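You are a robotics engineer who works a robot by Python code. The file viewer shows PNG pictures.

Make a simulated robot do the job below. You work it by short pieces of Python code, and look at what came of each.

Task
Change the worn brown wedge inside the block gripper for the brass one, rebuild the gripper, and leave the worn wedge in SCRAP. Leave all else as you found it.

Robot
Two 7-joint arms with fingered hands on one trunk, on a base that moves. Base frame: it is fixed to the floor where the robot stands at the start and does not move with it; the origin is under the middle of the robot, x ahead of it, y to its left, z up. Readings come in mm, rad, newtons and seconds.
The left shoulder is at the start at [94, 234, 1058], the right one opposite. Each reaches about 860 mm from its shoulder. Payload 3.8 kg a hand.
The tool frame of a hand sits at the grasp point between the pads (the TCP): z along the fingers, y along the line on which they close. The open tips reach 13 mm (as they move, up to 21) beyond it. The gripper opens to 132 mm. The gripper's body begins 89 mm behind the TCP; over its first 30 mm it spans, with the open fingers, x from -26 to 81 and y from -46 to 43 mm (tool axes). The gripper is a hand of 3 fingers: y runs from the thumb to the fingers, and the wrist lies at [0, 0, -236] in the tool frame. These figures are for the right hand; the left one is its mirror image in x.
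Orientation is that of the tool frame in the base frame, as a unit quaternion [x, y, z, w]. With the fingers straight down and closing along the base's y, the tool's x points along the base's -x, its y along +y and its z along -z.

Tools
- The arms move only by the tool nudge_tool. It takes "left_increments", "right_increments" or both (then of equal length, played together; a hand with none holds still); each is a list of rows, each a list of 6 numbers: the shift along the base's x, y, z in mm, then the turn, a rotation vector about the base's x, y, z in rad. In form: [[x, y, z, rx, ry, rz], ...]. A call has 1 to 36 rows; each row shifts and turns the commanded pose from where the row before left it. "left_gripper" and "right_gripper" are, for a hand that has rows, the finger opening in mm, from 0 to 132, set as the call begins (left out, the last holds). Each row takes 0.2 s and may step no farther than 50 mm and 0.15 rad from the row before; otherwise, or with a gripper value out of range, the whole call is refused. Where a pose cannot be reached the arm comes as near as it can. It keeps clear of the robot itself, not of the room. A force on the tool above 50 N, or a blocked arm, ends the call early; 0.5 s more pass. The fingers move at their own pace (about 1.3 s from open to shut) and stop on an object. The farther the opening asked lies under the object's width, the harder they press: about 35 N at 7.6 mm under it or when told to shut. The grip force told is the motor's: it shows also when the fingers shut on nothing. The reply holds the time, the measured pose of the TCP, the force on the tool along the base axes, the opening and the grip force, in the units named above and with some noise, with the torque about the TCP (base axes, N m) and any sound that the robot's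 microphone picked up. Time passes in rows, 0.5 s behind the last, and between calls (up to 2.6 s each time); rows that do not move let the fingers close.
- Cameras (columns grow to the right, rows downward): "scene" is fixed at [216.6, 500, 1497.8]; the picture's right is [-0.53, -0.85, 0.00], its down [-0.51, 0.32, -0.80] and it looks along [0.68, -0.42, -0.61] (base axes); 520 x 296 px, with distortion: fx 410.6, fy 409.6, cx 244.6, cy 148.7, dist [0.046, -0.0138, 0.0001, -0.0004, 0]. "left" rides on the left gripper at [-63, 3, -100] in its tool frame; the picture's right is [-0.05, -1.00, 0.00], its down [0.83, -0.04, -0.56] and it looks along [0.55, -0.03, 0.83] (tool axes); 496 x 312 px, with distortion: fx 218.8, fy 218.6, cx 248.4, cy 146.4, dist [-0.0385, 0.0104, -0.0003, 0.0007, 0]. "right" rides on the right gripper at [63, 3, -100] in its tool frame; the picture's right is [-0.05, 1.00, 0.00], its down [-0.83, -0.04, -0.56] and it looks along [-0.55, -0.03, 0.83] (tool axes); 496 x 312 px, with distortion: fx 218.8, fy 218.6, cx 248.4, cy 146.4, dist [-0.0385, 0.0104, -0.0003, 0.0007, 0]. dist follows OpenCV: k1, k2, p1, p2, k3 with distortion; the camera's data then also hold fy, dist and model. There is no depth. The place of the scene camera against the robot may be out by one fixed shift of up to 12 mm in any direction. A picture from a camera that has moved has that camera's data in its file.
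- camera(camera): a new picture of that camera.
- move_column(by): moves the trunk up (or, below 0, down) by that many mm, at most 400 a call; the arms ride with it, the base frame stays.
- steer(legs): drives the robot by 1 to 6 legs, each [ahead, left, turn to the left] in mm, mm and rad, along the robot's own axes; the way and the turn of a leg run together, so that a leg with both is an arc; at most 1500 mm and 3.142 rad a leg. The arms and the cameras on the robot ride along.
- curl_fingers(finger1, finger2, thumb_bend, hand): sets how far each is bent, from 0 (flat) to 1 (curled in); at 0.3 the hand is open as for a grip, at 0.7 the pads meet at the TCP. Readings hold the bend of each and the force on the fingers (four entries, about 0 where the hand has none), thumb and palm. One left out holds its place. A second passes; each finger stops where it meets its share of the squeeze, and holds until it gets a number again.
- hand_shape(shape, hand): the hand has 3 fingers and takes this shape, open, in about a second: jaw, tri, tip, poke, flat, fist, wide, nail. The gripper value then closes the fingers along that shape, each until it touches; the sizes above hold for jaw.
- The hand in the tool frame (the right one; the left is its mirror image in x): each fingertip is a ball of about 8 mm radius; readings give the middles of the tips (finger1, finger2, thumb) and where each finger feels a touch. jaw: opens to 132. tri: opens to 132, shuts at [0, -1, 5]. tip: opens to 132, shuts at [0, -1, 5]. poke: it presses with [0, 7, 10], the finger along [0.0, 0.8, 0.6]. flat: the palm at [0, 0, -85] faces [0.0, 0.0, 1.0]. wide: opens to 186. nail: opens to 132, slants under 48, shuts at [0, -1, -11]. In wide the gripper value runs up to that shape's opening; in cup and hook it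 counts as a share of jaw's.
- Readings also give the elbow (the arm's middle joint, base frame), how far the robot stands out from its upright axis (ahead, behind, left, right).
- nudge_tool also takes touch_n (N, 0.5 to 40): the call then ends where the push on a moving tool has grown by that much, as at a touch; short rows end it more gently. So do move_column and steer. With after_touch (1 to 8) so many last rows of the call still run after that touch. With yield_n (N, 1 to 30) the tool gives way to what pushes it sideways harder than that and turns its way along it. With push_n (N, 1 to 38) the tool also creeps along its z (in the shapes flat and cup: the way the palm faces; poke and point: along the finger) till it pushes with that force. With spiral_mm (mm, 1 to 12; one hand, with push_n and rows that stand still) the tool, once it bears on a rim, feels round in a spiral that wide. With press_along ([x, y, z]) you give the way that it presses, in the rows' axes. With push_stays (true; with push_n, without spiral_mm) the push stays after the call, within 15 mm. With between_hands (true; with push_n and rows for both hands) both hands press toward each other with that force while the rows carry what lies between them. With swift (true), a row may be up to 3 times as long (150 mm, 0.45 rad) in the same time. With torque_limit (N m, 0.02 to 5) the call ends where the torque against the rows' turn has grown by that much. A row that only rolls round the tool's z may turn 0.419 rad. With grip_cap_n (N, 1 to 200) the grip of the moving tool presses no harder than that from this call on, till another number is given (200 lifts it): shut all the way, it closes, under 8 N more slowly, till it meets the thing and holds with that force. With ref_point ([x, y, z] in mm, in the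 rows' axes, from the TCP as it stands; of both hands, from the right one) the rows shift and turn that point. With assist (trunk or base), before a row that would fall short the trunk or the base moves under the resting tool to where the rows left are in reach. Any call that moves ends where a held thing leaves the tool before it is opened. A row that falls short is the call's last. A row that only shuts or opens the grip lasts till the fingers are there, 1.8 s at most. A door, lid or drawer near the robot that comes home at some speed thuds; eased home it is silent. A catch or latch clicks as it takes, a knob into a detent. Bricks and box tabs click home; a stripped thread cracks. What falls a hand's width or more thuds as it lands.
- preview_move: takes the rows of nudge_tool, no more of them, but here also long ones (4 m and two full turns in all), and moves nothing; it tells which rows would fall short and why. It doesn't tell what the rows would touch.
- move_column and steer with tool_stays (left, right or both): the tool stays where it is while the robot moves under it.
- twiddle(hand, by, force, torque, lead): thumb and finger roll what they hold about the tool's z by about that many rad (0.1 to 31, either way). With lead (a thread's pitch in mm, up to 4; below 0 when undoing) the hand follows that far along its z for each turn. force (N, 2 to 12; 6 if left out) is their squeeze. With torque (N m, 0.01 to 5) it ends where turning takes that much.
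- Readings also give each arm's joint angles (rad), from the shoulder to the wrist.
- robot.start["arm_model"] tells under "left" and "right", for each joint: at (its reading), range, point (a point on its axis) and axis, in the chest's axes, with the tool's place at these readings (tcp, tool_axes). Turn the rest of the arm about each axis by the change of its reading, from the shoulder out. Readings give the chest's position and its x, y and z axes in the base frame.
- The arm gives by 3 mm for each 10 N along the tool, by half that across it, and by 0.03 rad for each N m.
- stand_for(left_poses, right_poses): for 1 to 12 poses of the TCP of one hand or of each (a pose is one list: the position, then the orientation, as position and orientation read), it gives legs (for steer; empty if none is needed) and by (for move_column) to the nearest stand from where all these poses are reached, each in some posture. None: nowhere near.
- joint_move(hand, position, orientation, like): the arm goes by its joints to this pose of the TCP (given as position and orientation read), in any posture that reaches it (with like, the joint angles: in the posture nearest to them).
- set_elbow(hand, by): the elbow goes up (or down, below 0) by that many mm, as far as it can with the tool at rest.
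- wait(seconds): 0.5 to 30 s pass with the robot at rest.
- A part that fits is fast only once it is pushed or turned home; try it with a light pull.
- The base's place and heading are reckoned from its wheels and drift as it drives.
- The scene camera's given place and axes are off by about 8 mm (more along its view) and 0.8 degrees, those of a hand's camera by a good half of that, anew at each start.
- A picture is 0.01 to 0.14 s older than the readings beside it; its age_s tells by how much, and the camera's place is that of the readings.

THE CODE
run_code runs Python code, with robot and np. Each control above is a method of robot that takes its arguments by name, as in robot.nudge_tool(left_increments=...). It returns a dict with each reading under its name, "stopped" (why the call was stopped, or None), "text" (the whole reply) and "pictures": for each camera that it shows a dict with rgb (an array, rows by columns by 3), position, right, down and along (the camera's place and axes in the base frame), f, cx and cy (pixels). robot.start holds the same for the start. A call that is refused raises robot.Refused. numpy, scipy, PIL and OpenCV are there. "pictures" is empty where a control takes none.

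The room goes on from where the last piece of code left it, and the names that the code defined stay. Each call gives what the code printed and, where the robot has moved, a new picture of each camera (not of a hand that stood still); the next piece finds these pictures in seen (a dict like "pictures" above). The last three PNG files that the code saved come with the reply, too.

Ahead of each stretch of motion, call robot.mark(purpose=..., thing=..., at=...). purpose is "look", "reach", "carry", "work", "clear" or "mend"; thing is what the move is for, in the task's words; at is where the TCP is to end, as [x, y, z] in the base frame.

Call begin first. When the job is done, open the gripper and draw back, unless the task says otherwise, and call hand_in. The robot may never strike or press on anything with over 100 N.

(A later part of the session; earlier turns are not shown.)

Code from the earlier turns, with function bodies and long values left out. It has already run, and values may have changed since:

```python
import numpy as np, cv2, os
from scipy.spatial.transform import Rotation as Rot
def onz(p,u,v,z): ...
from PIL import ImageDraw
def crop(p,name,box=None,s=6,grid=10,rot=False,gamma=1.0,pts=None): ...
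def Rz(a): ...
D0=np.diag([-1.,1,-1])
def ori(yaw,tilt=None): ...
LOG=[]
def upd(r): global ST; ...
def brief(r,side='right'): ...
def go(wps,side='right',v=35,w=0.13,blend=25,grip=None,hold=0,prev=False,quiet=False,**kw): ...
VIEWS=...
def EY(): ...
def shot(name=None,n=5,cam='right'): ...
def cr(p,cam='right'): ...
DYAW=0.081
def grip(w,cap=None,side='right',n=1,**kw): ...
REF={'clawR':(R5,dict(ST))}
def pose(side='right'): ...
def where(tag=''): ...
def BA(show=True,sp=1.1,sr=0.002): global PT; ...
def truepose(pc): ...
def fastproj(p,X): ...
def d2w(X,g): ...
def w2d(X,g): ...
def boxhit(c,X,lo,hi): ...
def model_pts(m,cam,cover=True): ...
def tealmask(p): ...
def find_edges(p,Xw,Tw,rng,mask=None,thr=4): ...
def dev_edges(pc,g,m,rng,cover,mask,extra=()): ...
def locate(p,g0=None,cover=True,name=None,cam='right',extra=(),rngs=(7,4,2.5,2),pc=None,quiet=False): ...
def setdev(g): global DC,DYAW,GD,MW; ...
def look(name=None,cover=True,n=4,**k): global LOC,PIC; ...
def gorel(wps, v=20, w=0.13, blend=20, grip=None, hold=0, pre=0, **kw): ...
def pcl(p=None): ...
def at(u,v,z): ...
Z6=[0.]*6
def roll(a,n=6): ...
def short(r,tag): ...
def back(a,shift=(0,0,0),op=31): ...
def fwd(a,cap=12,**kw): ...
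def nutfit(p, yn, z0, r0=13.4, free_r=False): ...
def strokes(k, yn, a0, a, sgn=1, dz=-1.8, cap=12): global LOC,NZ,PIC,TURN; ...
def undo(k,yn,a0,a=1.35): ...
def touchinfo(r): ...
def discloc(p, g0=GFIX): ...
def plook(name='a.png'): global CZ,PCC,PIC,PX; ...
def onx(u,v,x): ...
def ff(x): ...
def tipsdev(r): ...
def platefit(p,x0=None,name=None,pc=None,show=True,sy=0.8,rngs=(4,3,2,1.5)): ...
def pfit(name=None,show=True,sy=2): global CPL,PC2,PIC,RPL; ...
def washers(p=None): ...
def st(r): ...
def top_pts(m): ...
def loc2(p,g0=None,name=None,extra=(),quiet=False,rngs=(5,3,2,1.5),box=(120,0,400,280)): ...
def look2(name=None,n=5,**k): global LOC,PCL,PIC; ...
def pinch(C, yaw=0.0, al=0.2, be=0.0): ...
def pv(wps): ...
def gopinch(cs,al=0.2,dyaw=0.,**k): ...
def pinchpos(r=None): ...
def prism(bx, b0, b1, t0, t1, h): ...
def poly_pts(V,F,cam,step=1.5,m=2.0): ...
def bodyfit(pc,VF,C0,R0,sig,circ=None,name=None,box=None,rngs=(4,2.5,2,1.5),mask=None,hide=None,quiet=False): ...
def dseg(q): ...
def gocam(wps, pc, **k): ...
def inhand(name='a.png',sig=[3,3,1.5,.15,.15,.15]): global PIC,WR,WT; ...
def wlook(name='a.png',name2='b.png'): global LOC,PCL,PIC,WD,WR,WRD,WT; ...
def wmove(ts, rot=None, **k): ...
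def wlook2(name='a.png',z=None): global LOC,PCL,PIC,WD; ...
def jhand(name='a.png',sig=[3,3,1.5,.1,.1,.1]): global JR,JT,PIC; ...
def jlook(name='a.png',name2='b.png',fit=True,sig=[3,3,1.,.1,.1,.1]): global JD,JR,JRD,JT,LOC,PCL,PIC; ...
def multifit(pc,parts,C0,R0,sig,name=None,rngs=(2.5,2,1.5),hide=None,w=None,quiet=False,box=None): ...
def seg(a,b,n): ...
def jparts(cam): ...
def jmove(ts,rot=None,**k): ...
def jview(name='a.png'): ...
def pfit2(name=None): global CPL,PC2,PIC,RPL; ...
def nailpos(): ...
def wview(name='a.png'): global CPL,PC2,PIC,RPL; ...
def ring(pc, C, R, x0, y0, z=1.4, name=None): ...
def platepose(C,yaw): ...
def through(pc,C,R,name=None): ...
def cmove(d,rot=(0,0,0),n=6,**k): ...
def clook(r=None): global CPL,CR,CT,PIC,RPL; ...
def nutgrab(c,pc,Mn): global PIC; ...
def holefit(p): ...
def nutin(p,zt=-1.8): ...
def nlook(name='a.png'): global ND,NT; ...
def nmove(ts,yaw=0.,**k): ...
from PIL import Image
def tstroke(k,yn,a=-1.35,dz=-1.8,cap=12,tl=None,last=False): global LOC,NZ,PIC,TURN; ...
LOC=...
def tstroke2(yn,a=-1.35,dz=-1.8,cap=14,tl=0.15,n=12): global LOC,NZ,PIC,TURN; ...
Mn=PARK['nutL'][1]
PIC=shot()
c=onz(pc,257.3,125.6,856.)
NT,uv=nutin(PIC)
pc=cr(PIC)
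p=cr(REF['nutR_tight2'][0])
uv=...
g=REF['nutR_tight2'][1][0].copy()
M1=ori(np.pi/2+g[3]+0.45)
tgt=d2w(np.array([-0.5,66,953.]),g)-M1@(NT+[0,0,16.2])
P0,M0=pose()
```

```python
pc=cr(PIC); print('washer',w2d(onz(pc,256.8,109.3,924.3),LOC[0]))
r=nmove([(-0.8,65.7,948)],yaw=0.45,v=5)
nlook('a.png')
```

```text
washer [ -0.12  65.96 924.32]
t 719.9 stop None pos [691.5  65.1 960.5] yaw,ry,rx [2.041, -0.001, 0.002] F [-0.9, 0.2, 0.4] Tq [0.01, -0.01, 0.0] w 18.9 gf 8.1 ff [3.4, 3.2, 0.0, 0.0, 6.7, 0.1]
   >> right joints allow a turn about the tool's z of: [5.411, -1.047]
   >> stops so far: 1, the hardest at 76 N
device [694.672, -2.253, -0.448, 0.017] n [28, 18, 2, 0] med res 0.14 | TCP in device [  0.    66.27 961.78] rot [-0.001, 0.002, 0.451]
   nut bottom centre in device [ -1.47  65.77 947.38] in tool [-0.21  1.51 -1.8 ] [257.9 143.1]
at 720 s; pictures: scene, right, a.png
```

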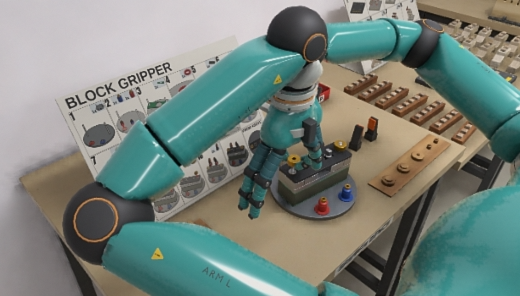

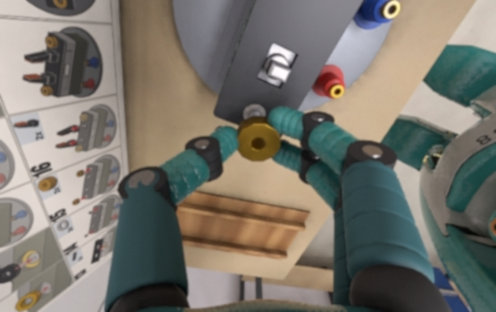

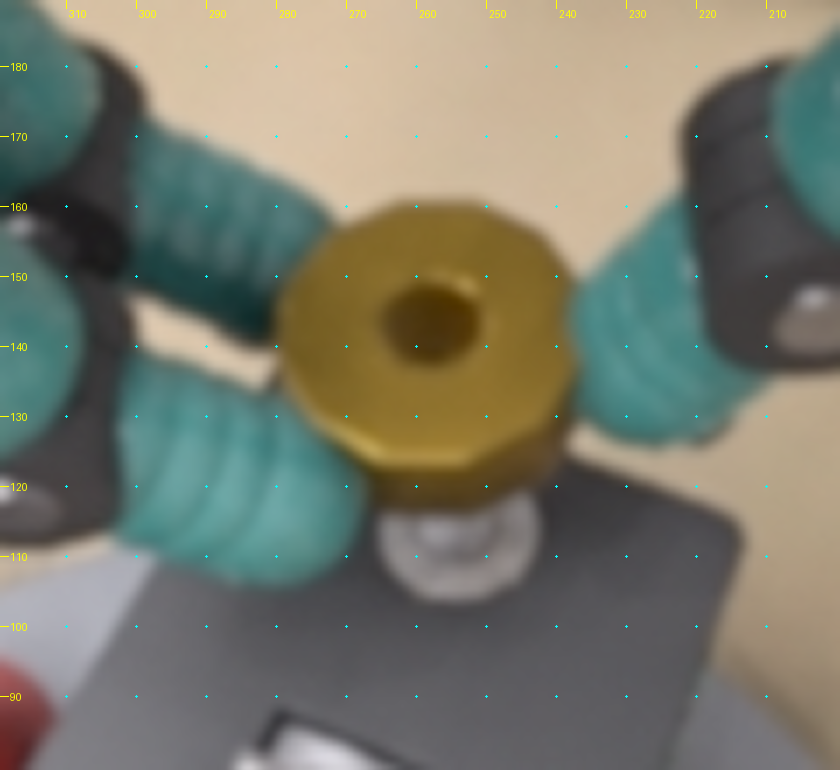

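```python
r=upd(robot.nudge_tool(right_increments=[[1.0,0.2,-0.5,0,0,0]]+[[0,0,-2,0,0,0]]*9,touch_n=4)); brief(r)
nlook('a.png'); print(nutfit(PIC,66,w2d(LOC[1],LOC[0])[2]+1.8))
```

```text
t 722.7 stop stopped in row 10 (right hand): the force on the tool changed by as much as was asked; the commanded pose now lies on the row's line, as far along as the tool got pos [694.8  63.4 946. ] yaw,ry,rx [2.041, -0.001, 0.002] F [3.2, -1.1, 1.8] Tq [0.0, 0.02, 0.0] w 13.2 gf 11.5 ff [5.4, 4.1, 0.1, 0.0, 9.7, 0.0]
   >> right joints allow a turn about the tool's z of: [5.411, -1.047]
   >> stops so far: 1, the hardest at 76 N
   >> stopped in row 10 (right hand): the force on the tool changed by as much as was asked; the commanded pose now lies on the row's line, as far along as the tool got
device [695.952, -2.12, 0.018, 0.017] n [29, 17, 0, 0] med res 0.16 | TCP in device [  1.81  65.74 946.17] rot [-0.001, -0.002, 0.448]
   nut bottom centre in device [ -1.49  66.61 931.77] in tool [-2.24  2.63 -1.81] [259.85 145.93]
[944.7  13.4]
at 723 s; pictures: scene, right, a.png
```

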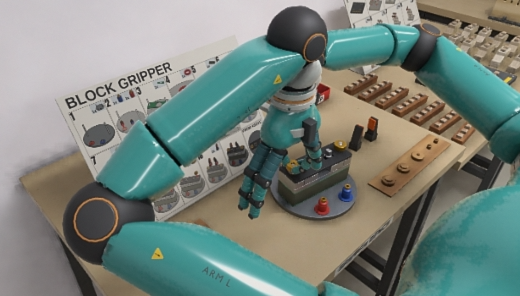

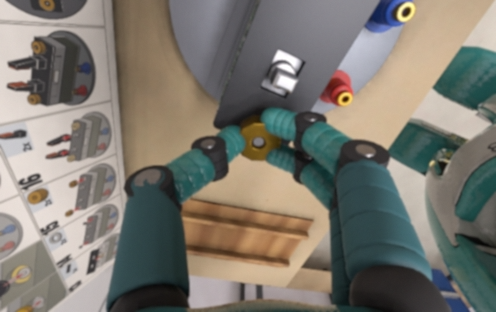

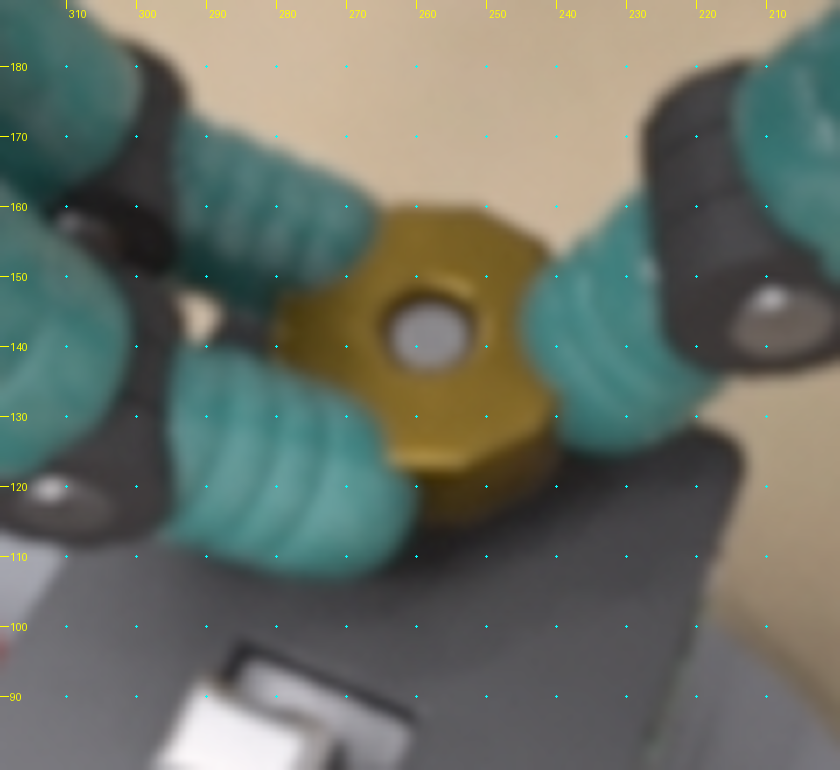

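```python
r=LOG[-1]; print(r['right_fingertips'],r.get('right_touch'),r['right_bend'])
print(nutfit(PIC,66,945,free_r=True))
s=shot(cam='scene'); crop(s,'b.png',(265,130,345,200),s=12,grid=0)
```

```text
[[12.7, 11.5, 4.0], [-12.3, 11.9, 3.5], [-0.3, -13.6, 2.9]] [[10.4, 9.5, 3.5], [-10.8, 10.9, 4.0], [-0.1, -11.3, 3.0]] [0.69, 0.68, 0.66]
[947.65  11.24]
at 723 s; pictures: b.png
```

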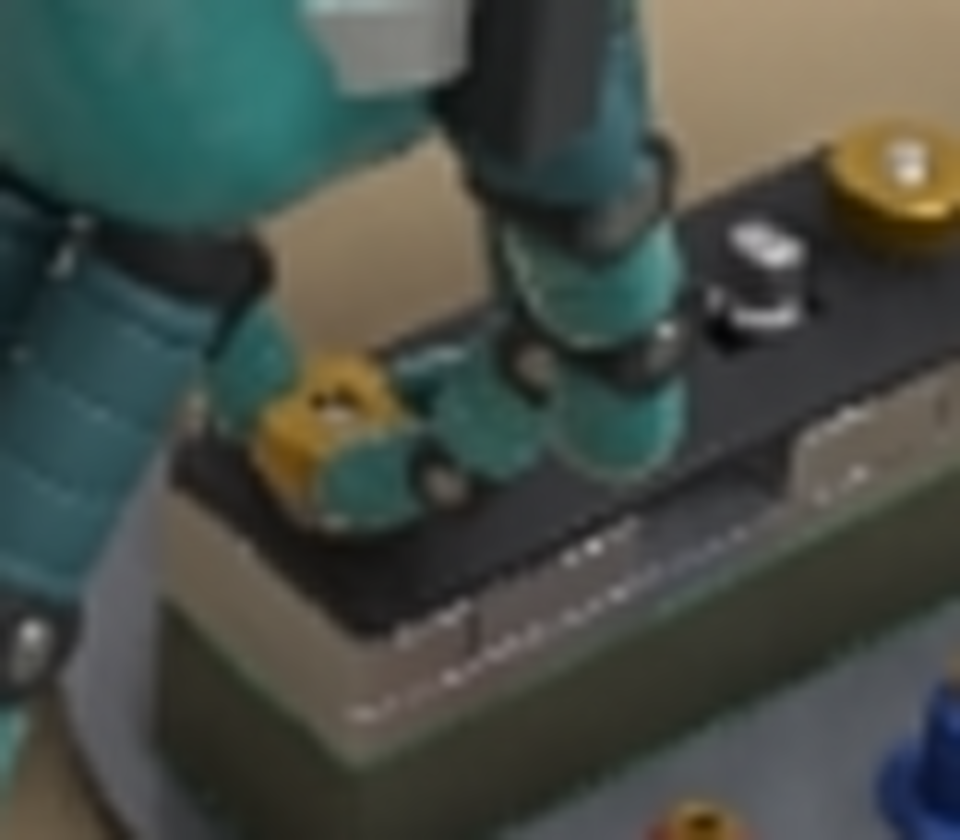

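```python
robot.mark(purpose='work',thing='left thumb nut',at=[694,63,940])
off=Rz(DYAW)@np.array([-1.5,0,0])
dzs=[-0.4,-0.3,-0.1,-0.1,-0.1,-0.1,0,0]
rows=[[0,0,dz]+x[3:] for dz,x in zip(dzs,roll(-1.35,10)+[])]+[[0,0,0]+x[3:] for x in roll(-1.35,10)[8:]]
r=upd(robot.nudge_tool(right_increments=rows,ref_point=list(map(float,off)))); brief(r); TURN=-1.35
look(None); print(nutfit(PIC,66,945)); NZ=945.3
crop(PIC,'b.png',(180,60,340,220),s=5,rot=True,gamma=0.8)
e=np.array([0,66,NZ-1.8])-w2d(LOC[1],LOC[0]); print(e)
r=back(1.35,Rz(DYAW)@(0.7*e)); brief(r)
look(None); NZ=nutfit(PIC,66,945.5)[0]; print(NZ)
crop(PIC,'a.png',(180,60,340,220),s=5,rot=True,gamma=0.8)
```

```text
t 725.1 stop None pos [692.3  61.6 944.2] yaw,ry,rx [0.688, 0.004, -0.001] F [2.0, -2.0, 2.8] Tq [-0.04, -0.03, -0.02] w 13.1 gf 11.9 ff [4.6, 5.0, 0.1, 0.0, 10.9, 0.0]
   >> right joints allow a turn about the tool's z of: [4.014, -2.269]
   >> stops so far: 1, the hardest at 76 N
device [696.597, -1.503, 1.182, 0.017] n [34, 29, 0, 0] med res 0.13 | TCP in device [ -0.52  63.52 944.89] rot [-0.003, 0.003, -0.901]
[944.01  13.4 ]
[ 0.52  2.48 -1.39]
t 728.6 stop None pos [692.6  63.5 942.2] yaw,ry,rx [2.043, 0.001, -0.002] F [0.3, -0.8, -0.5] Tq [0.02, 0.04, -0.01] w 30.5 gf 0.0 ff [0.0, 0.0, 0.1, 0.0, 0.0, 0.1]
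   >> right joints allow a turn about the tool's z of: [5.411, -1.047]
   >> stops so far: 1, the hardest at 76 N
device [695.034, -1.573, -0.024, 0.021] n [27, 15, 0, 0] med res 0.16 | TCP in device [ -0.07  65.01 943.43] rot [-0.003, 0.0, 0.452]
944.3413809476643
at 729 s; pictures: scene, right, b.png, a.png
```

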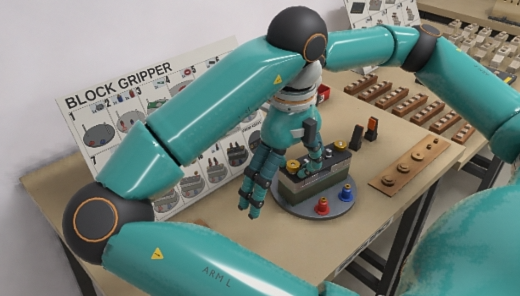

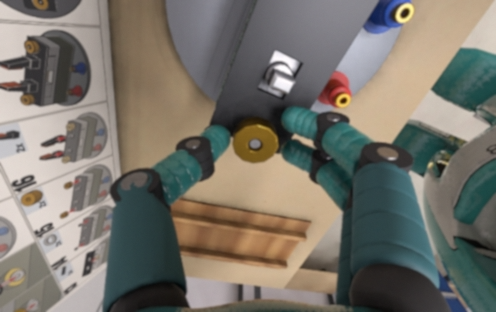

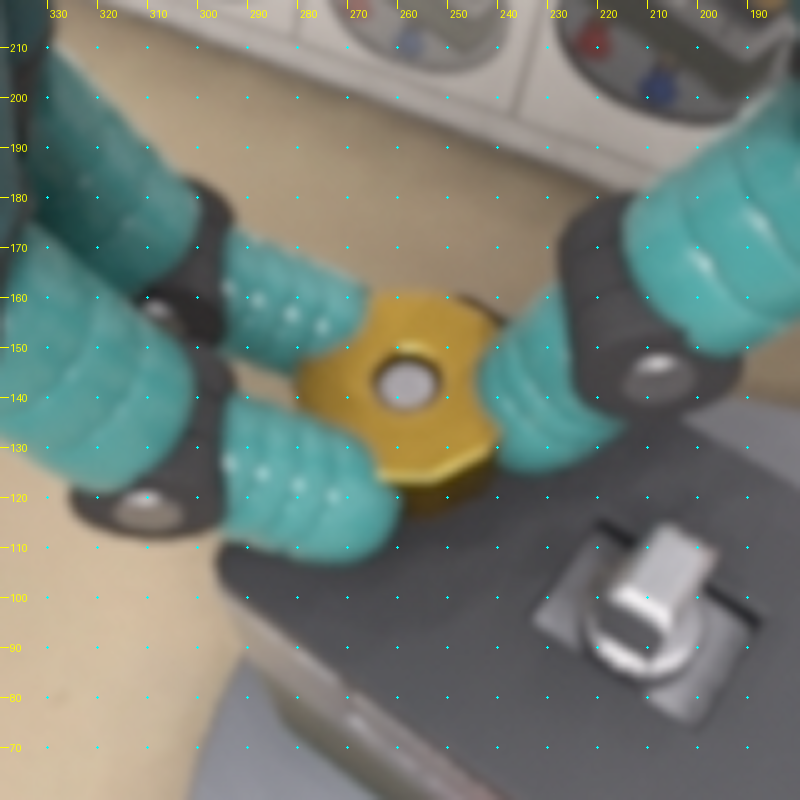

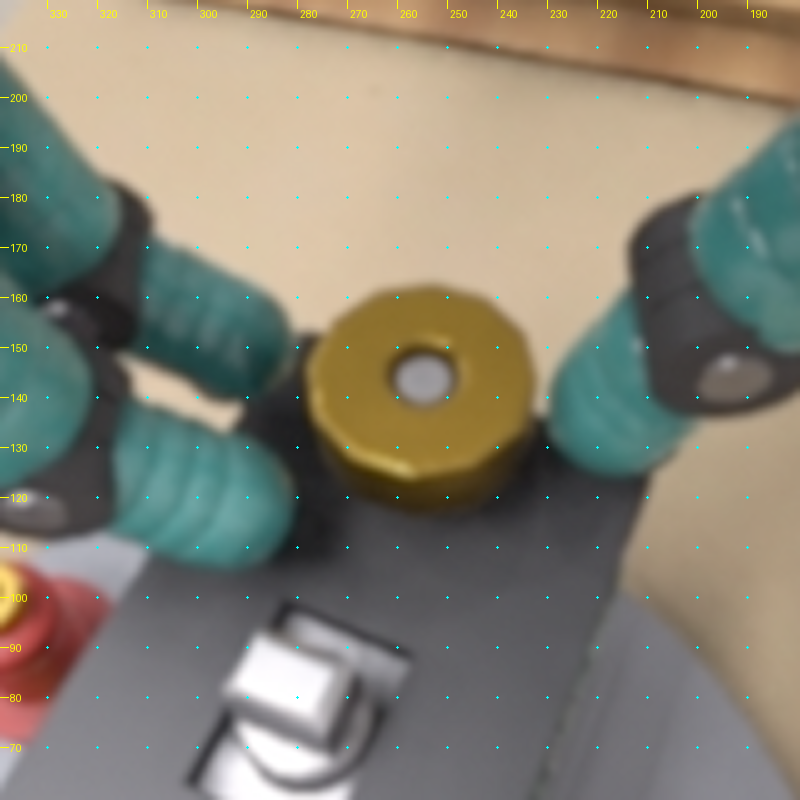

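```python
tstroke(8,66.3,dz=-1.5)
crop(PIC,'a.png',(180,60,340,220),s=5,rot=True,gamma=0.8)
```

```text
turns -0.43 nutz 943.85 tcp [  1.    67.49 943.67] dev [694.339, -3.528, -1.388, 0.018] F [0.9, 0.0, 0.8] Tz 0.05 w 19.3
turns -0.64 nutz 943.68 tcp [ -0.18  66.35 943.31] dev [695.176, -2.301, -0.224, 0.019] F [3.0, -1.4, -0.5] Tz 0.03 w 16.7
turns -0.86 nutz 943.33 tcp [ -0.33  65.72 943.35] dev [695.458, -1.992, -0.647, 0.018] F [2.2, 1.3, -0.9] Tz 0.01 w 18.3
turns -1.07 nutz 943.33 tcp [ -0.02  66.55 941.38] dev [695.969, -3.864, -0.286, 0.018] F [3.4, 1.1, 0.1] Tz 0.04 w 17.6
turns -1.29 nutz 942.74 tcp [  0.12  66.2  942.34] dev [694.962, -2.886, -0.966, 0.021] F [3.7, -1.5, 0.5] Tz 0.0 w 17.3
turns -1.50 nutz 943.04 tcp [  0.93  67.96 940.82] dev [695.929, -2.976, -0.684, 0.02] F [2.6, 1.6, 1.3] Tz 0.05 w 20.0
turns -1.72 nutz 942.33 tcp [ -0.18  65.44 942.52] dev [694.345, -2.387, -0.021, 0.022] F [6.1, -2.4, 0.4] Tz 0.04 w 18.3
turns -1.93 nutz 942.40 tcp [  0.24  66.24 940.69] dev [695.08, -2.891, 0.132, 0.018] F [3.8, 2.0, -0.1] Tz 0.03 w 18.5
at 771 s; pictures: scene, right, a.png
```

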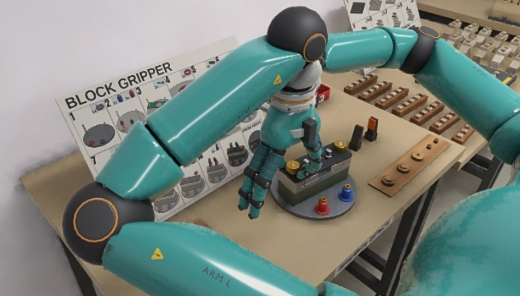

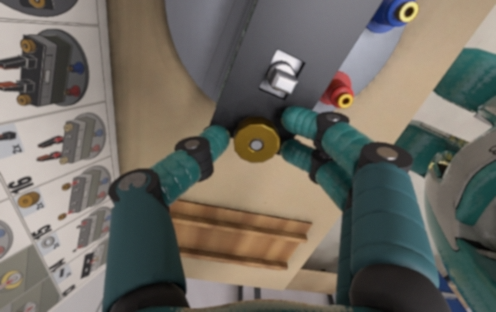

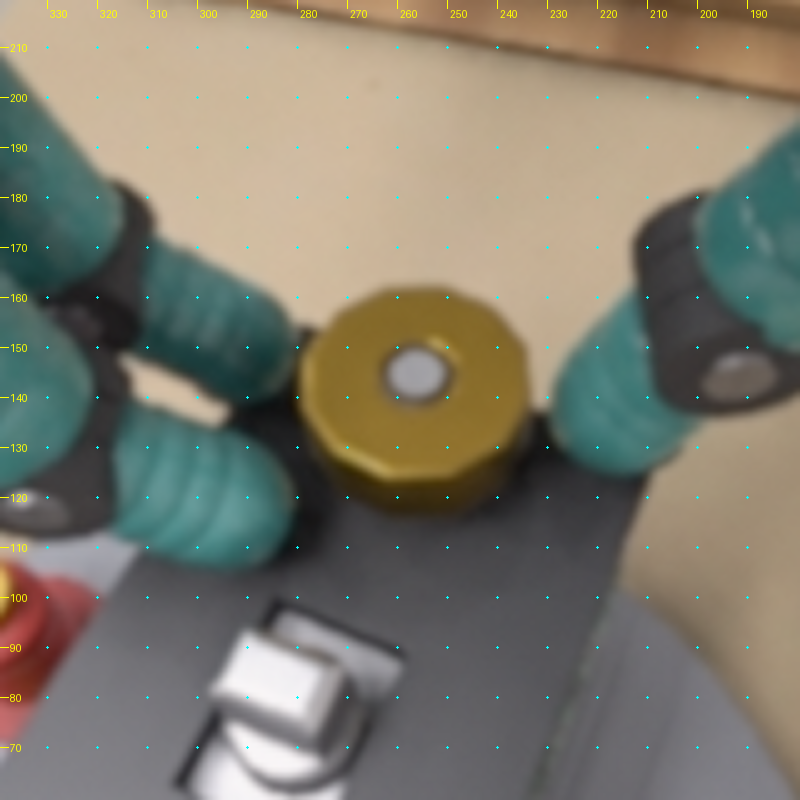

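```python
ok=tstroke(9,66.3,dz=-1.3,tl=0.15)
crop(PIC,'a.png',(180,60,340,220),s=5,rot=True,gamma=0.8)
```

```text
turns -2.15 nutz 942.41 tcp [ -1.35  66.05 941.77] dev [695.134, -3.475, -0.214, 0.018] F [4.9, 0.4, -0.1] Tz 0.04 w 18.9
turns -2.36 nutz 941.82 tcp [ -0.16  65.51 941.03] dev [694.449, -2.752, -0.109, 0.018] F [1.4, 2.4, 0.2] Tz 0.0 w 17.2
turns -2.58 nutz 941.27 tcp [ -0.59  66.46 941.26] dev [696.456, -1.291, -0.311, 0.019] F [0.6, 0.3, 0.3] Tz 0.07 w 19.0
turns -2.79 nutz 941.21 tcp [  1.56  66.38 940.24] dev [695.477, -1.72, -1.261, 0.019] F [2.3, 1.1, -0.3] Tz 0.04 w 18.5
turns -3.01 nutz 940.93 tcp [ -0.05  66.71 941.2 ] dev [695.323, -1.853, 0.07, 0.019] F [2.9, -4.8, 0.0] Tz 0.0 w 16.9
turns -3.22 nutz 940.80 tcp [  0.09  65.86 940.69] dev [695.071, -1.484, -1.034, 0.022] F [4.4, 0.8, 0.3] Tz 0.04 w 17.1
turns -3.44 nutz 940.39 tcp [ -0.8   66.84 939.23] dev [695.255, -2.342, 0.527, 0.024] F [1.2, 0.6, -0.6] Tz 0.04 w 17.8
turns -3.65 nutz 940.10 tcp [  0.52  66.62 939.02] dev [695.658, -2.064, 0.308, 0.021] F [5.0, 3.4, -0.8] Tz 0.03 w 10.9
turns -3.87 nutz 939.24 tcp [  1.01  65.91 938.72] dev [695.269, -2.016, -0.347, 0.027] F [2.8, -0.8, -0.2] Tz 0.04 w 13.3
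at 819 s; pictures: scene, a.png
```

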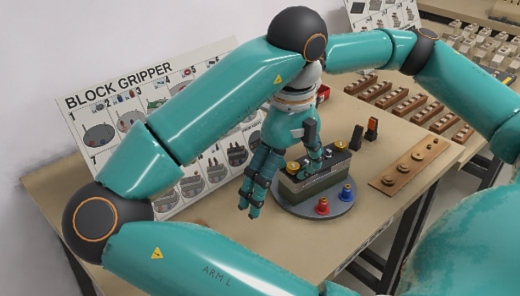

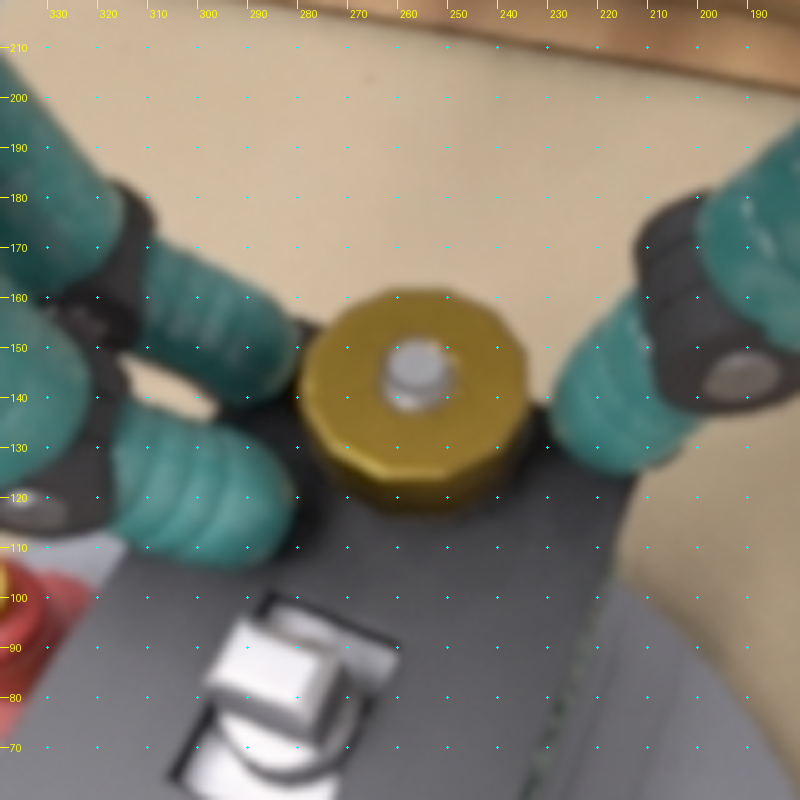

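```python
NZ=939.6
for i in range(4):
    ok=tstroke2(66.3,dz=-0.7,cap=18 if i>=1 else 14,tl=0.13)
    if not ok: break
look(None); print(nutfit(PIC,66,940),TURN/6.283)
crop(PIC,'a.png',(180,60,340,220),s=6,rot=True,gamma=0.8)
```

```text
rolled -1.346390456297171 Tz0 0.01
turns -4.08 nutz 939.07 tcp [ -0.06  67.54 939.58] dev [694.888, -2.873, 0.223, 0.026] F [4.3, 0.7, -0.5] Tz 0.02 w 12.1
rolled -1.3580144382468693 Tz0 0.02
turns -4.30 nutz 938.77 tcp [  0.08  66.   938.38] dev [694.487, -1.815, -1.181, 0.028] F [5.3, -0.4, 0.4] Tz 0.08 w 16.0
rolled -1.0434228399266043 Tz0 -0.01
t 837.7 stop stopped in row 10 (right hand): the torque grew by the amount asked; the commanded pose is now the measured one pos [690.4  64.6 938. ] yaw,ry,rx [0.997, 0.008, 0.002] F [-0.6, 0.2, 0.1] Tq [0.0, 0.0, 0.08] w 8.8 gf 17.6 ff [12.7, 10.2, 0.0, 0.0, 16.3, 0.0]
   >> right joints allow a turn about the tool's z of: [4.363, -2.094]
   >> stops so far: 1, the hardest at 76 N
   >> stopped in row 10 (right hand): the torque grew by the amount asked; the commanded pose is now the measured one
device [695.669, -2.08, 1.014, 0.027] n [36, 25, 0, 0] med res 0.12 | TCP in device [ -1.34  66.15 937.93] rot [-0.001, 0.009, -0.604]
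[939.92  13.4 ] -4.464082084111197
at 838 s; pictures: scene, right, a.png
```

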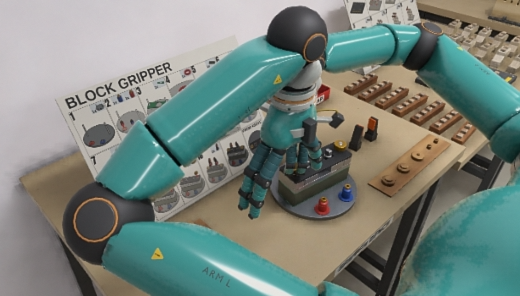

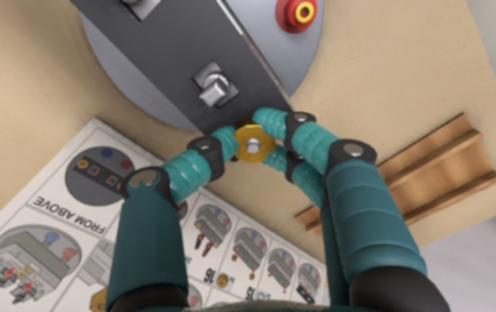

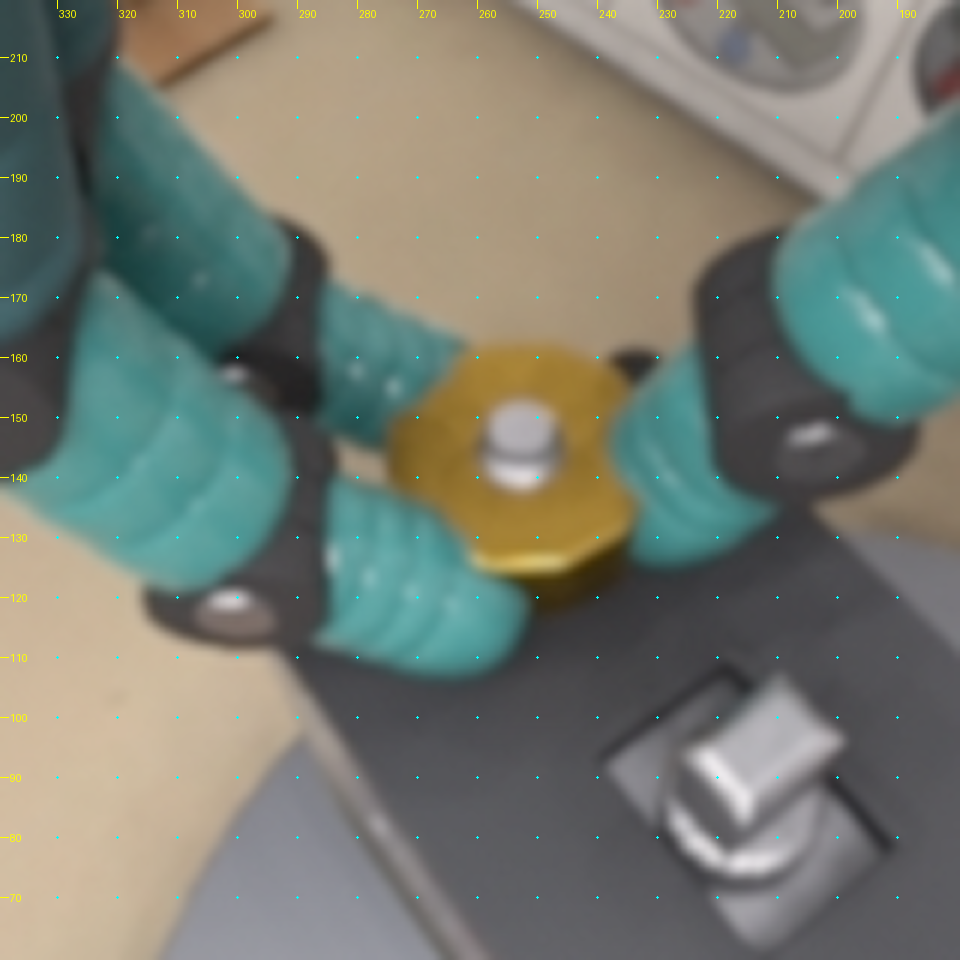

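```python
r=upd(robot.nudge_tool(right_increments=[[0,0,0,0,0,-0.025]]*11,torque_limit=0.2)); brief(r)
look(None); print(nutfit(PIC,66,940))
crop(PIC,'a.png',(180,60,340,220),s=6,rot=True,gamma=0.8)
REF['nutL_tight2']=(PIC,LOC)
```

```text
t 840.1 stop None pos [690.1  64.3 938. ] yaw,ry,rx [0.726, 0.007, 0.008] F [-0.4, 0.7, -0.5] Tq [0.0, 0.04, 0.12] w 8.8 gf 17.4 ff [13.5, 11.5, 0.0, 0.1, 18.0, 0.0]
   >> right joints allow a turn about the tool's z of: [4.014, -2.269]
   >> stops so far: 1, the hardest at 76 N
device [695.261, -3.388, 1.705, 0.026] n [32, 29, 0, 0] med res 0.05 | TCP in device [ -1.32  66.31 937.47] rot [0.002, 0.009, -0.872]
[940.41  13.4 ]
at 840 s; pictures: scene, right, a.png
```

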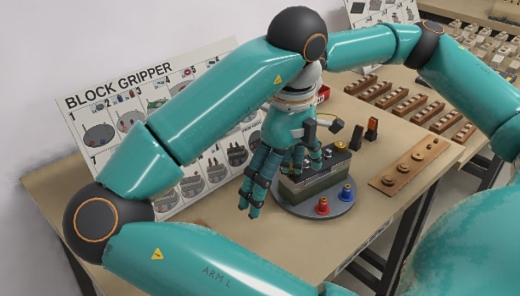

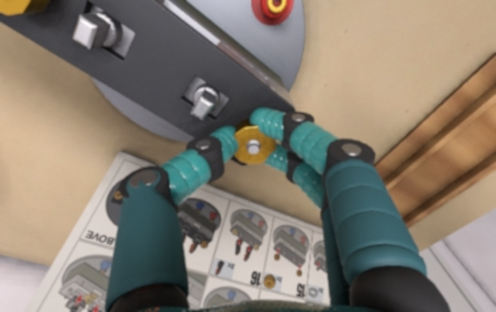

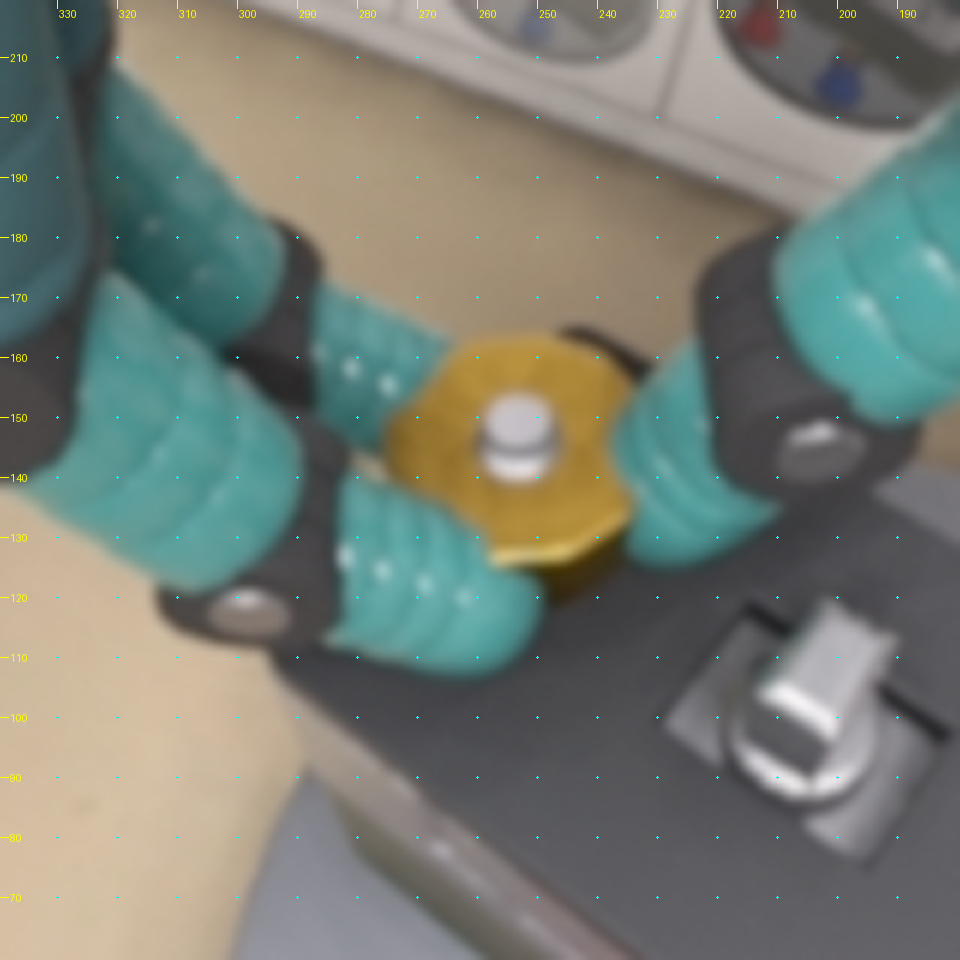

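```python
e=np.array([0,66.3,938.8])-w2d(LOC[1],LOC[0]); print(e)
r=back(1.15,Rz(DYAW)@(0.7*e)); brief(r)
look(None); crop(PIC,'b.png',(180,60,340,220),s=5,rot=True,gamma=0.8)
r=grip(0,cap=18,n=1)
look(None); crop(PIC,'a.png',(180,60,340,220),s=5,rot=True,gamma=0.8)
```

```text
[ 1.32 -0.01  1.33]
t 842.8 stop None pos [691.5  63.6 939.4] yaw,ry,rx [1.875, 0.008, -0.004] F [-0.7, 1.2, -0.1] Tq [-0.03, -0.03, -0.03] w 33.2 gf 0.1 ff [0.0, 0.1, 0.1, 0.0, 0.0, 0.0]
   >> right joints allow a turn about the tool's z of: [5.236, -1.222]
   >> stops so far: 1, the hardest at 76 N
device [694.408, -3.413, 0.649, 0.025] n [30, 31, 0, 0] med res 0.21 | TCP in device [  0.01  66.31 938.86] rot [-0.001, 0.011, 0.277]
t 844.1 stop None pos [691.   63.4 939.7] yaw,ry,rx [1.872, 0.008, -0.004] F [-1.0, -0.1, 0.4] Tq [-0.03, 0.0, -0.03] w 19.1 gf 9.9 ff [1.3, 0.4, 0.1, 0.0, 0.8, 0.0]
   >> right joints allow a turn about the tool's z of: [5.236, -1.222]
   >> stops so far: 1, the hardest at 76 N
   tips [[12.2, 14.7, 6.2], [-12.0, 16.0, 6.4], [0.1, -21.9, 4.4]]
device [694.285, -3.769, -0.011, 0.028] n [32, 33, 0, 0] med res 0.28 | TCP in device [ -0.4   66.2  939.11] rot [-0.003, 0.012, 0.272]
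at 844 s; pictures: scene, right, b.png, a.png
```

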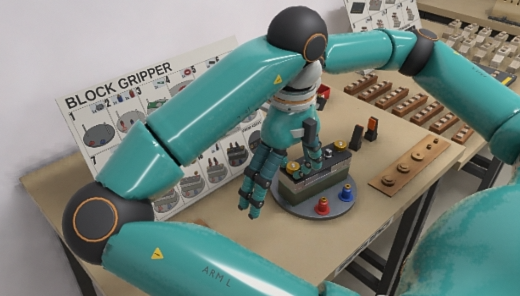

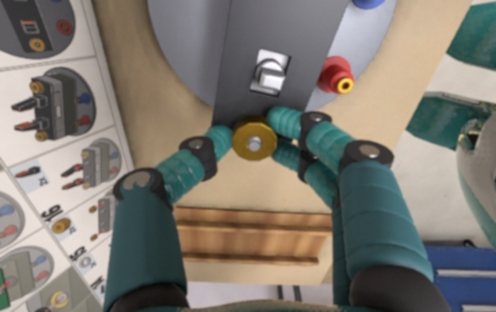

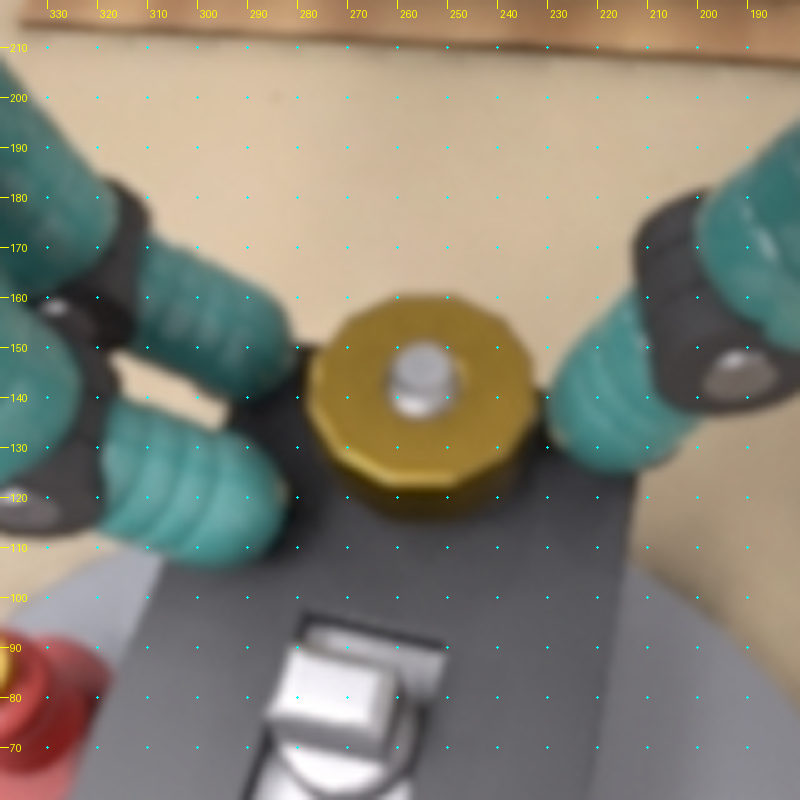

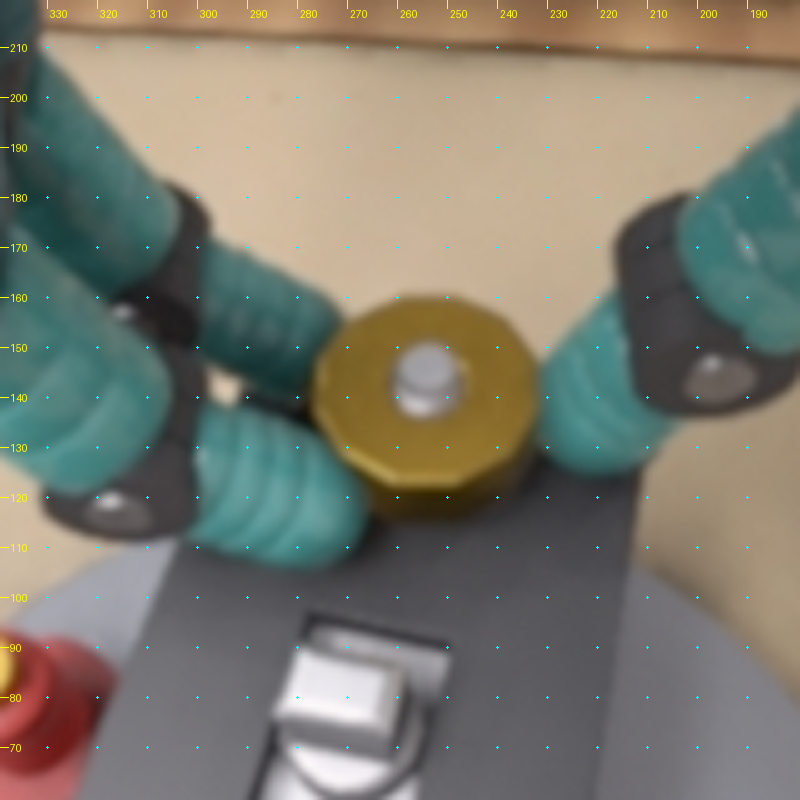

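```python
r=upd(robot.nudge_tool(right_increments=[Z6]*2+[[0,0,0,0,0,-0.025]]*12,torque_limit=0.24)); brief(r)
look(None); print(nutfit(PIC,66,940))
crop(PIC,'a.png',(180,60,340,220),s=5,rot=True,gamma=0.8)
```

```text
t 849.0 stop None pos [691.7  63.4 939.3] yaw,ry,rx [1.579, 0.008, -0.003] F [0.7, -4.2, 0.1] Tq [0.01, 0.0, 0.24] w 17.0 gf 18.2 ff [14.3, 6.8, 0.0, 0.0, 15.9, 0.1]
   >> right joints allow a turn about the tool's z of: [4.887, -1.396]
   >> stops so far: 1, the hardest at 76 N
device [695.444, -2.555, 0.775, 0.025] n [33, 32, 0, 0] med res 0.09 | TCP in device [  0.11  65.38 938.88] rot [-0.002, 0.007, -0.019]
[939.15  13.4 ]
at 849 s; pictures: scene, right, a.png
```

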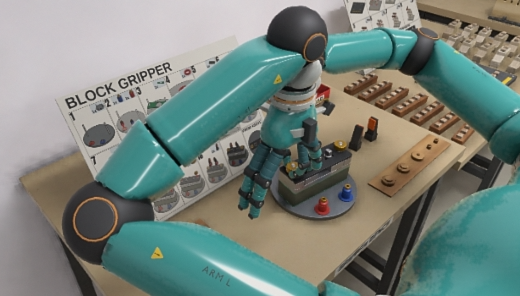

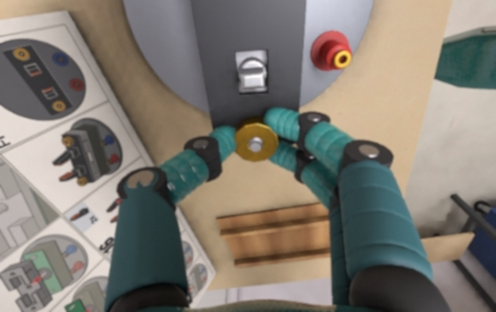

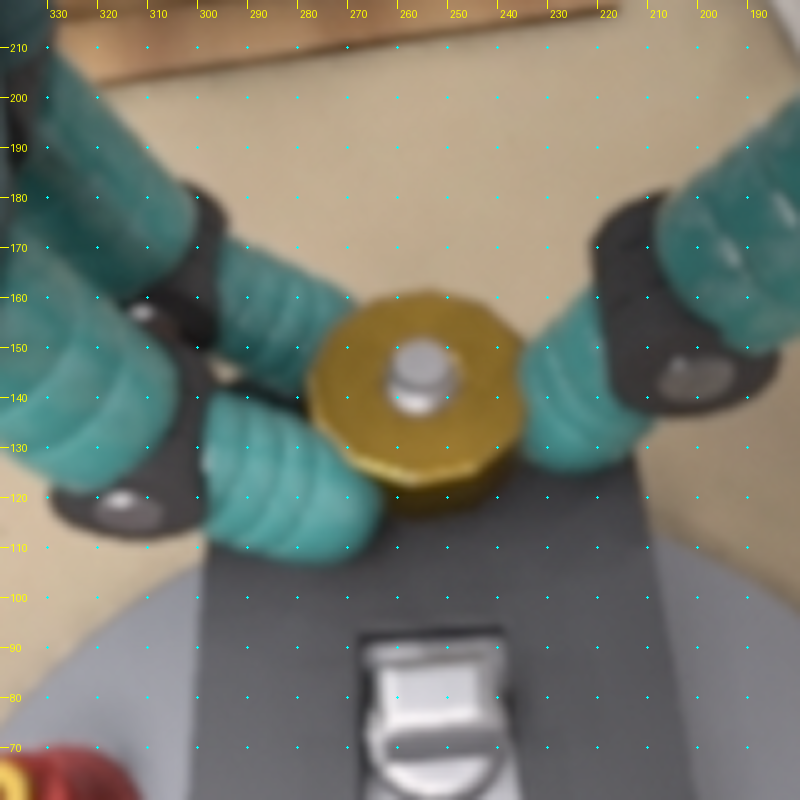

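```python
REF['nutL_tight2']=(PIC,LOC)
def getp(v): return v[0] if isinstance(v,tuple) else v
ims=[]
for k in ['clawR_open','clawR','clawR_park','clawL_open','clawL','clawL_park']:
    p=getp(REF[k]); print(k,type(REF[k]), truepose(cr(p))[0] )
    crop(p,'t.png',(150,30,370,250),s=3,rot=True,gamma=0.8,grid=0); im=Image.open('t.png').convert('RGB'); ImageDraw.Draw(im).text((5,5),k,fill=(255,255,0)); ims.append(im)
W=Image.new('RGB',(660*3,660*2))
for i,im in enumerate(ims): W.paste(im,(660*(i%3),660*(i//3)))
W.save('a.png')
for i,r in enumerate(LOG[:20]):
    M=Rot.from_quat(r['right_orientation']).as_matrix(); yaw=Rot.from_matrix(M@D0.T).as_euler('zyx')[0]
    ex=[l for l in r['text'].split('\n') if l.strip() and not l.startswith(('time_s','left_','right_','trunk travel','robot x','stands out','chest ','right joints','stops so'))]
    print(i,r['time_s'],r['right_position'],round(yaw,3),r['right_shape'],'F',r['right_wrist_force'],'w',r['right_gripper_width'],r['right_gripper_force'],r['right_fingertips'],ex)
print(list(VIEWS.keys()))
```

```text
clawR_open <class 'dict'> [ 761.57 -251.13  855.3 ]
clawR <class 'tuple'> [702.94 -29.71 940.32]
clawR_park <class 'dict'> [ 761.42 -251.14  855.39]
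clawL_open <class 'dict'> [ 755.79 -184.92  854.91]
clawL <class 'tuple'> [699.36  32.6  939.04]
clawL_park <class 'dict'> [ 756.15 -184.89  854.43]
0 3.2 [470.7, -164.5, 1065.7] 1.574 jaw F [0.5, -0.4, 0.2] w 132.0 0.1 [[11.8, 73.6, 5.4], [-11.8, 73.1, 4.0], [-0.4, -75.0, 4.0]] []
1 5.1 [727.6, -72.6, 1065.6] 1.724 jaw F [0.5, 0.9, 0.3] w 132.0 0.0 [[11.8, 73.6, 5.4], [-11.8, 73.1, 4.0], [-0.4, -75.0, 4.0]] []
2 6.8 [703.0, -30.2, 993.3] 1.654 jaw F [0.3, -0.2, 0.4] w 58.5 2.9 [[11.6, 37.0, 5.0], [-11.9, 36.8, 5.8], [-0.4, -39.3, 3.8]] []
3 8.1 [702.6, -27.9, 941.7] 1.654 jaw F [-0.1, 0.5, -0.7] w 41.8 0.1 [[11.9, 29.1, 5.1], [-11.8, 28.4, 4.9], [-0.6, -29.8, 4.3]] []
4 9.6 [702.1, -27.9, 941.5] 1.654 jaw F [-1.7, 0.5, 0.3] w 20.4 29.2 [[12.1, 17.8, 5.5], [-12.7, 17.1, 5.3], [-0.1, -17.5, 2.8]] []
5 12.0 [699.6, -27.1, 972.8] 1.654 jaw F [0.2, -1.1, -0.6] w 20.5 30.0 [[12.2, 17.3, 4.7], [-12.7, 17.1, 5.3], [-0.1, -17.5, 2.8]] ['heard: pop']
6 14.6 [759.9, -251.6, 862.0] 1.649 jaw F [-0.5, -0.1, -0.4] w 20.5 30.0 [[12.2, 17.3, 4.7], [-12.7, 17.1, 5.3], [-0.1, -17.5, 2.8]] []
7 16.4 [759.8, -250.2, 856.3] 1.649 jaw F [0.7, 0.2, 0.1] w 20.5 29.9 [[12.2, 17.3, 4.7], [-12.7, 17.1, 5.3], [-0.1, -17.5, 2.8]] ["stopped in row 6 (right hand): the force on the tool changed by as much as was asked; the commanded pose now lies on the row's line, as far along as the tool got"]
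8 17.8 [759.9, -250.2, 856.2] 1.649 jaw F [0.3, -0.6, -1.1] w 43.2 0.1 [[12.5, 29.8, 4.8], [-11.9, 29.8, 5.8], [0.0, -31.3, 4.1]] []
9 20.8 [695.3, 33.9, 967.0] 1.654 jaw F [0.4, -0.2, 1.1] w 42.6 0.0 [[12.5, 29.8, 4.8], [-11.9, 29.8, 5.8], [0.0, -31.3, 4.1]] []
10 21.8 [696.2, 32.2, 938.5] 1.654 jaw F [-0.2, 0.0, -0.2] w 42.6 0.0 [[12.5, 29.8, 4.8], [-11.9, 29.8, 5.8], [0.0, -31.3, 4.1]] []
11 23.5 [696.4, 32.3, 938.3] 1.654 jaw F [0.4, 0.8, 0.4] w 18.7 24.9 [[12.0, 17.3, 4.9], [-11.8, 17.3, 4.6], [-0.3, -16.6, 4.2]] []
12 25.9 [695.9, 32.6, 970.6] 1.654 jaw F [0.2, -0.4, 0.3] w 18.5 25.1 [[12.0, 17.3, 4.9], [-11.8, 17.3, 4.6], [0.4, -16.1, 2.4]] ['heard: pop']
13 28.5 [752.6, -184.2, 860.1] 1.654 jaw F [-0.1, 0.5, 0.1] w 18.6 24.7 [[12.0, 17.3, 4.9], [-11.8, 17.3, 4.6], [0.6, -15.4, 4.2]] []
14 30.2 [754.6, -184.3, 853.5] 1.654 jaw F [0.7, -0.1, -0.3] w 17.9 25.1 [[12.0, 17.3, 4.9], [-12.5, 12.0, 3.5], [-0.1, -15.3, 2.9]] ["stopped in row 6 (right hand): the force on the tool changed by as much as was asked; the commanded pose now lies on the row's line, as far along as the tool got"]
15 31.7 [754.2, -184.4, 854.0] 1.654 jaw F [-0.5, -0.5, 1.1] w 49.2 0.1 [[11.9, 36.5, 4.9], [-12.1, 30.4, 4.7], [-0.5, -32.1, 4.3]] []
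16 33.8 [703.3, -64.0, 979.0] 1.651 jaw F [-0.8, 0.4, 0.2] w 47.2 0.0 [[12.2, 30.4, 5.1], [-12.1, 30.4, 4.7], [-0.5, -32.1, 4.3]] []
17 34.7 [703.5, -64.2, 978.8] 1.651 tip F [0.4, -0.5, -0.4] w 122.6 0.0 [[12.5, 72.7, 5.0], [-12.3, 72.9, 5.8], [-0.1, -71.4, 4.9]] []
18 36.9 [703.4, -63.6, 943.6] 1.651 tip F [0.0, -1.1, 0.1] w 37.6 0.1 [[11.6, 23.0, 3.0], [-12.1, 23.3, 4.4], [-0.5, -26.1, 2.5]] []
19 37.5 [703.8, -63.0, 940.1] 1.651 tip F [0.0, 0.3, 0.2] w 39.8 0.0 [[11.6, 26.9, 5.1], [-12.2, 27.4, 5.2], [-0.4, -28.9, 4.0]] []
['R0', 'R1', 'R2', 'L2', 'S', 'R3', 'R4', 'R6', 'R7', 'R8', 'R9', 'R10', 'R11', 'R12', 'R13']
at 849 s; pictures: t.png, a.png
```

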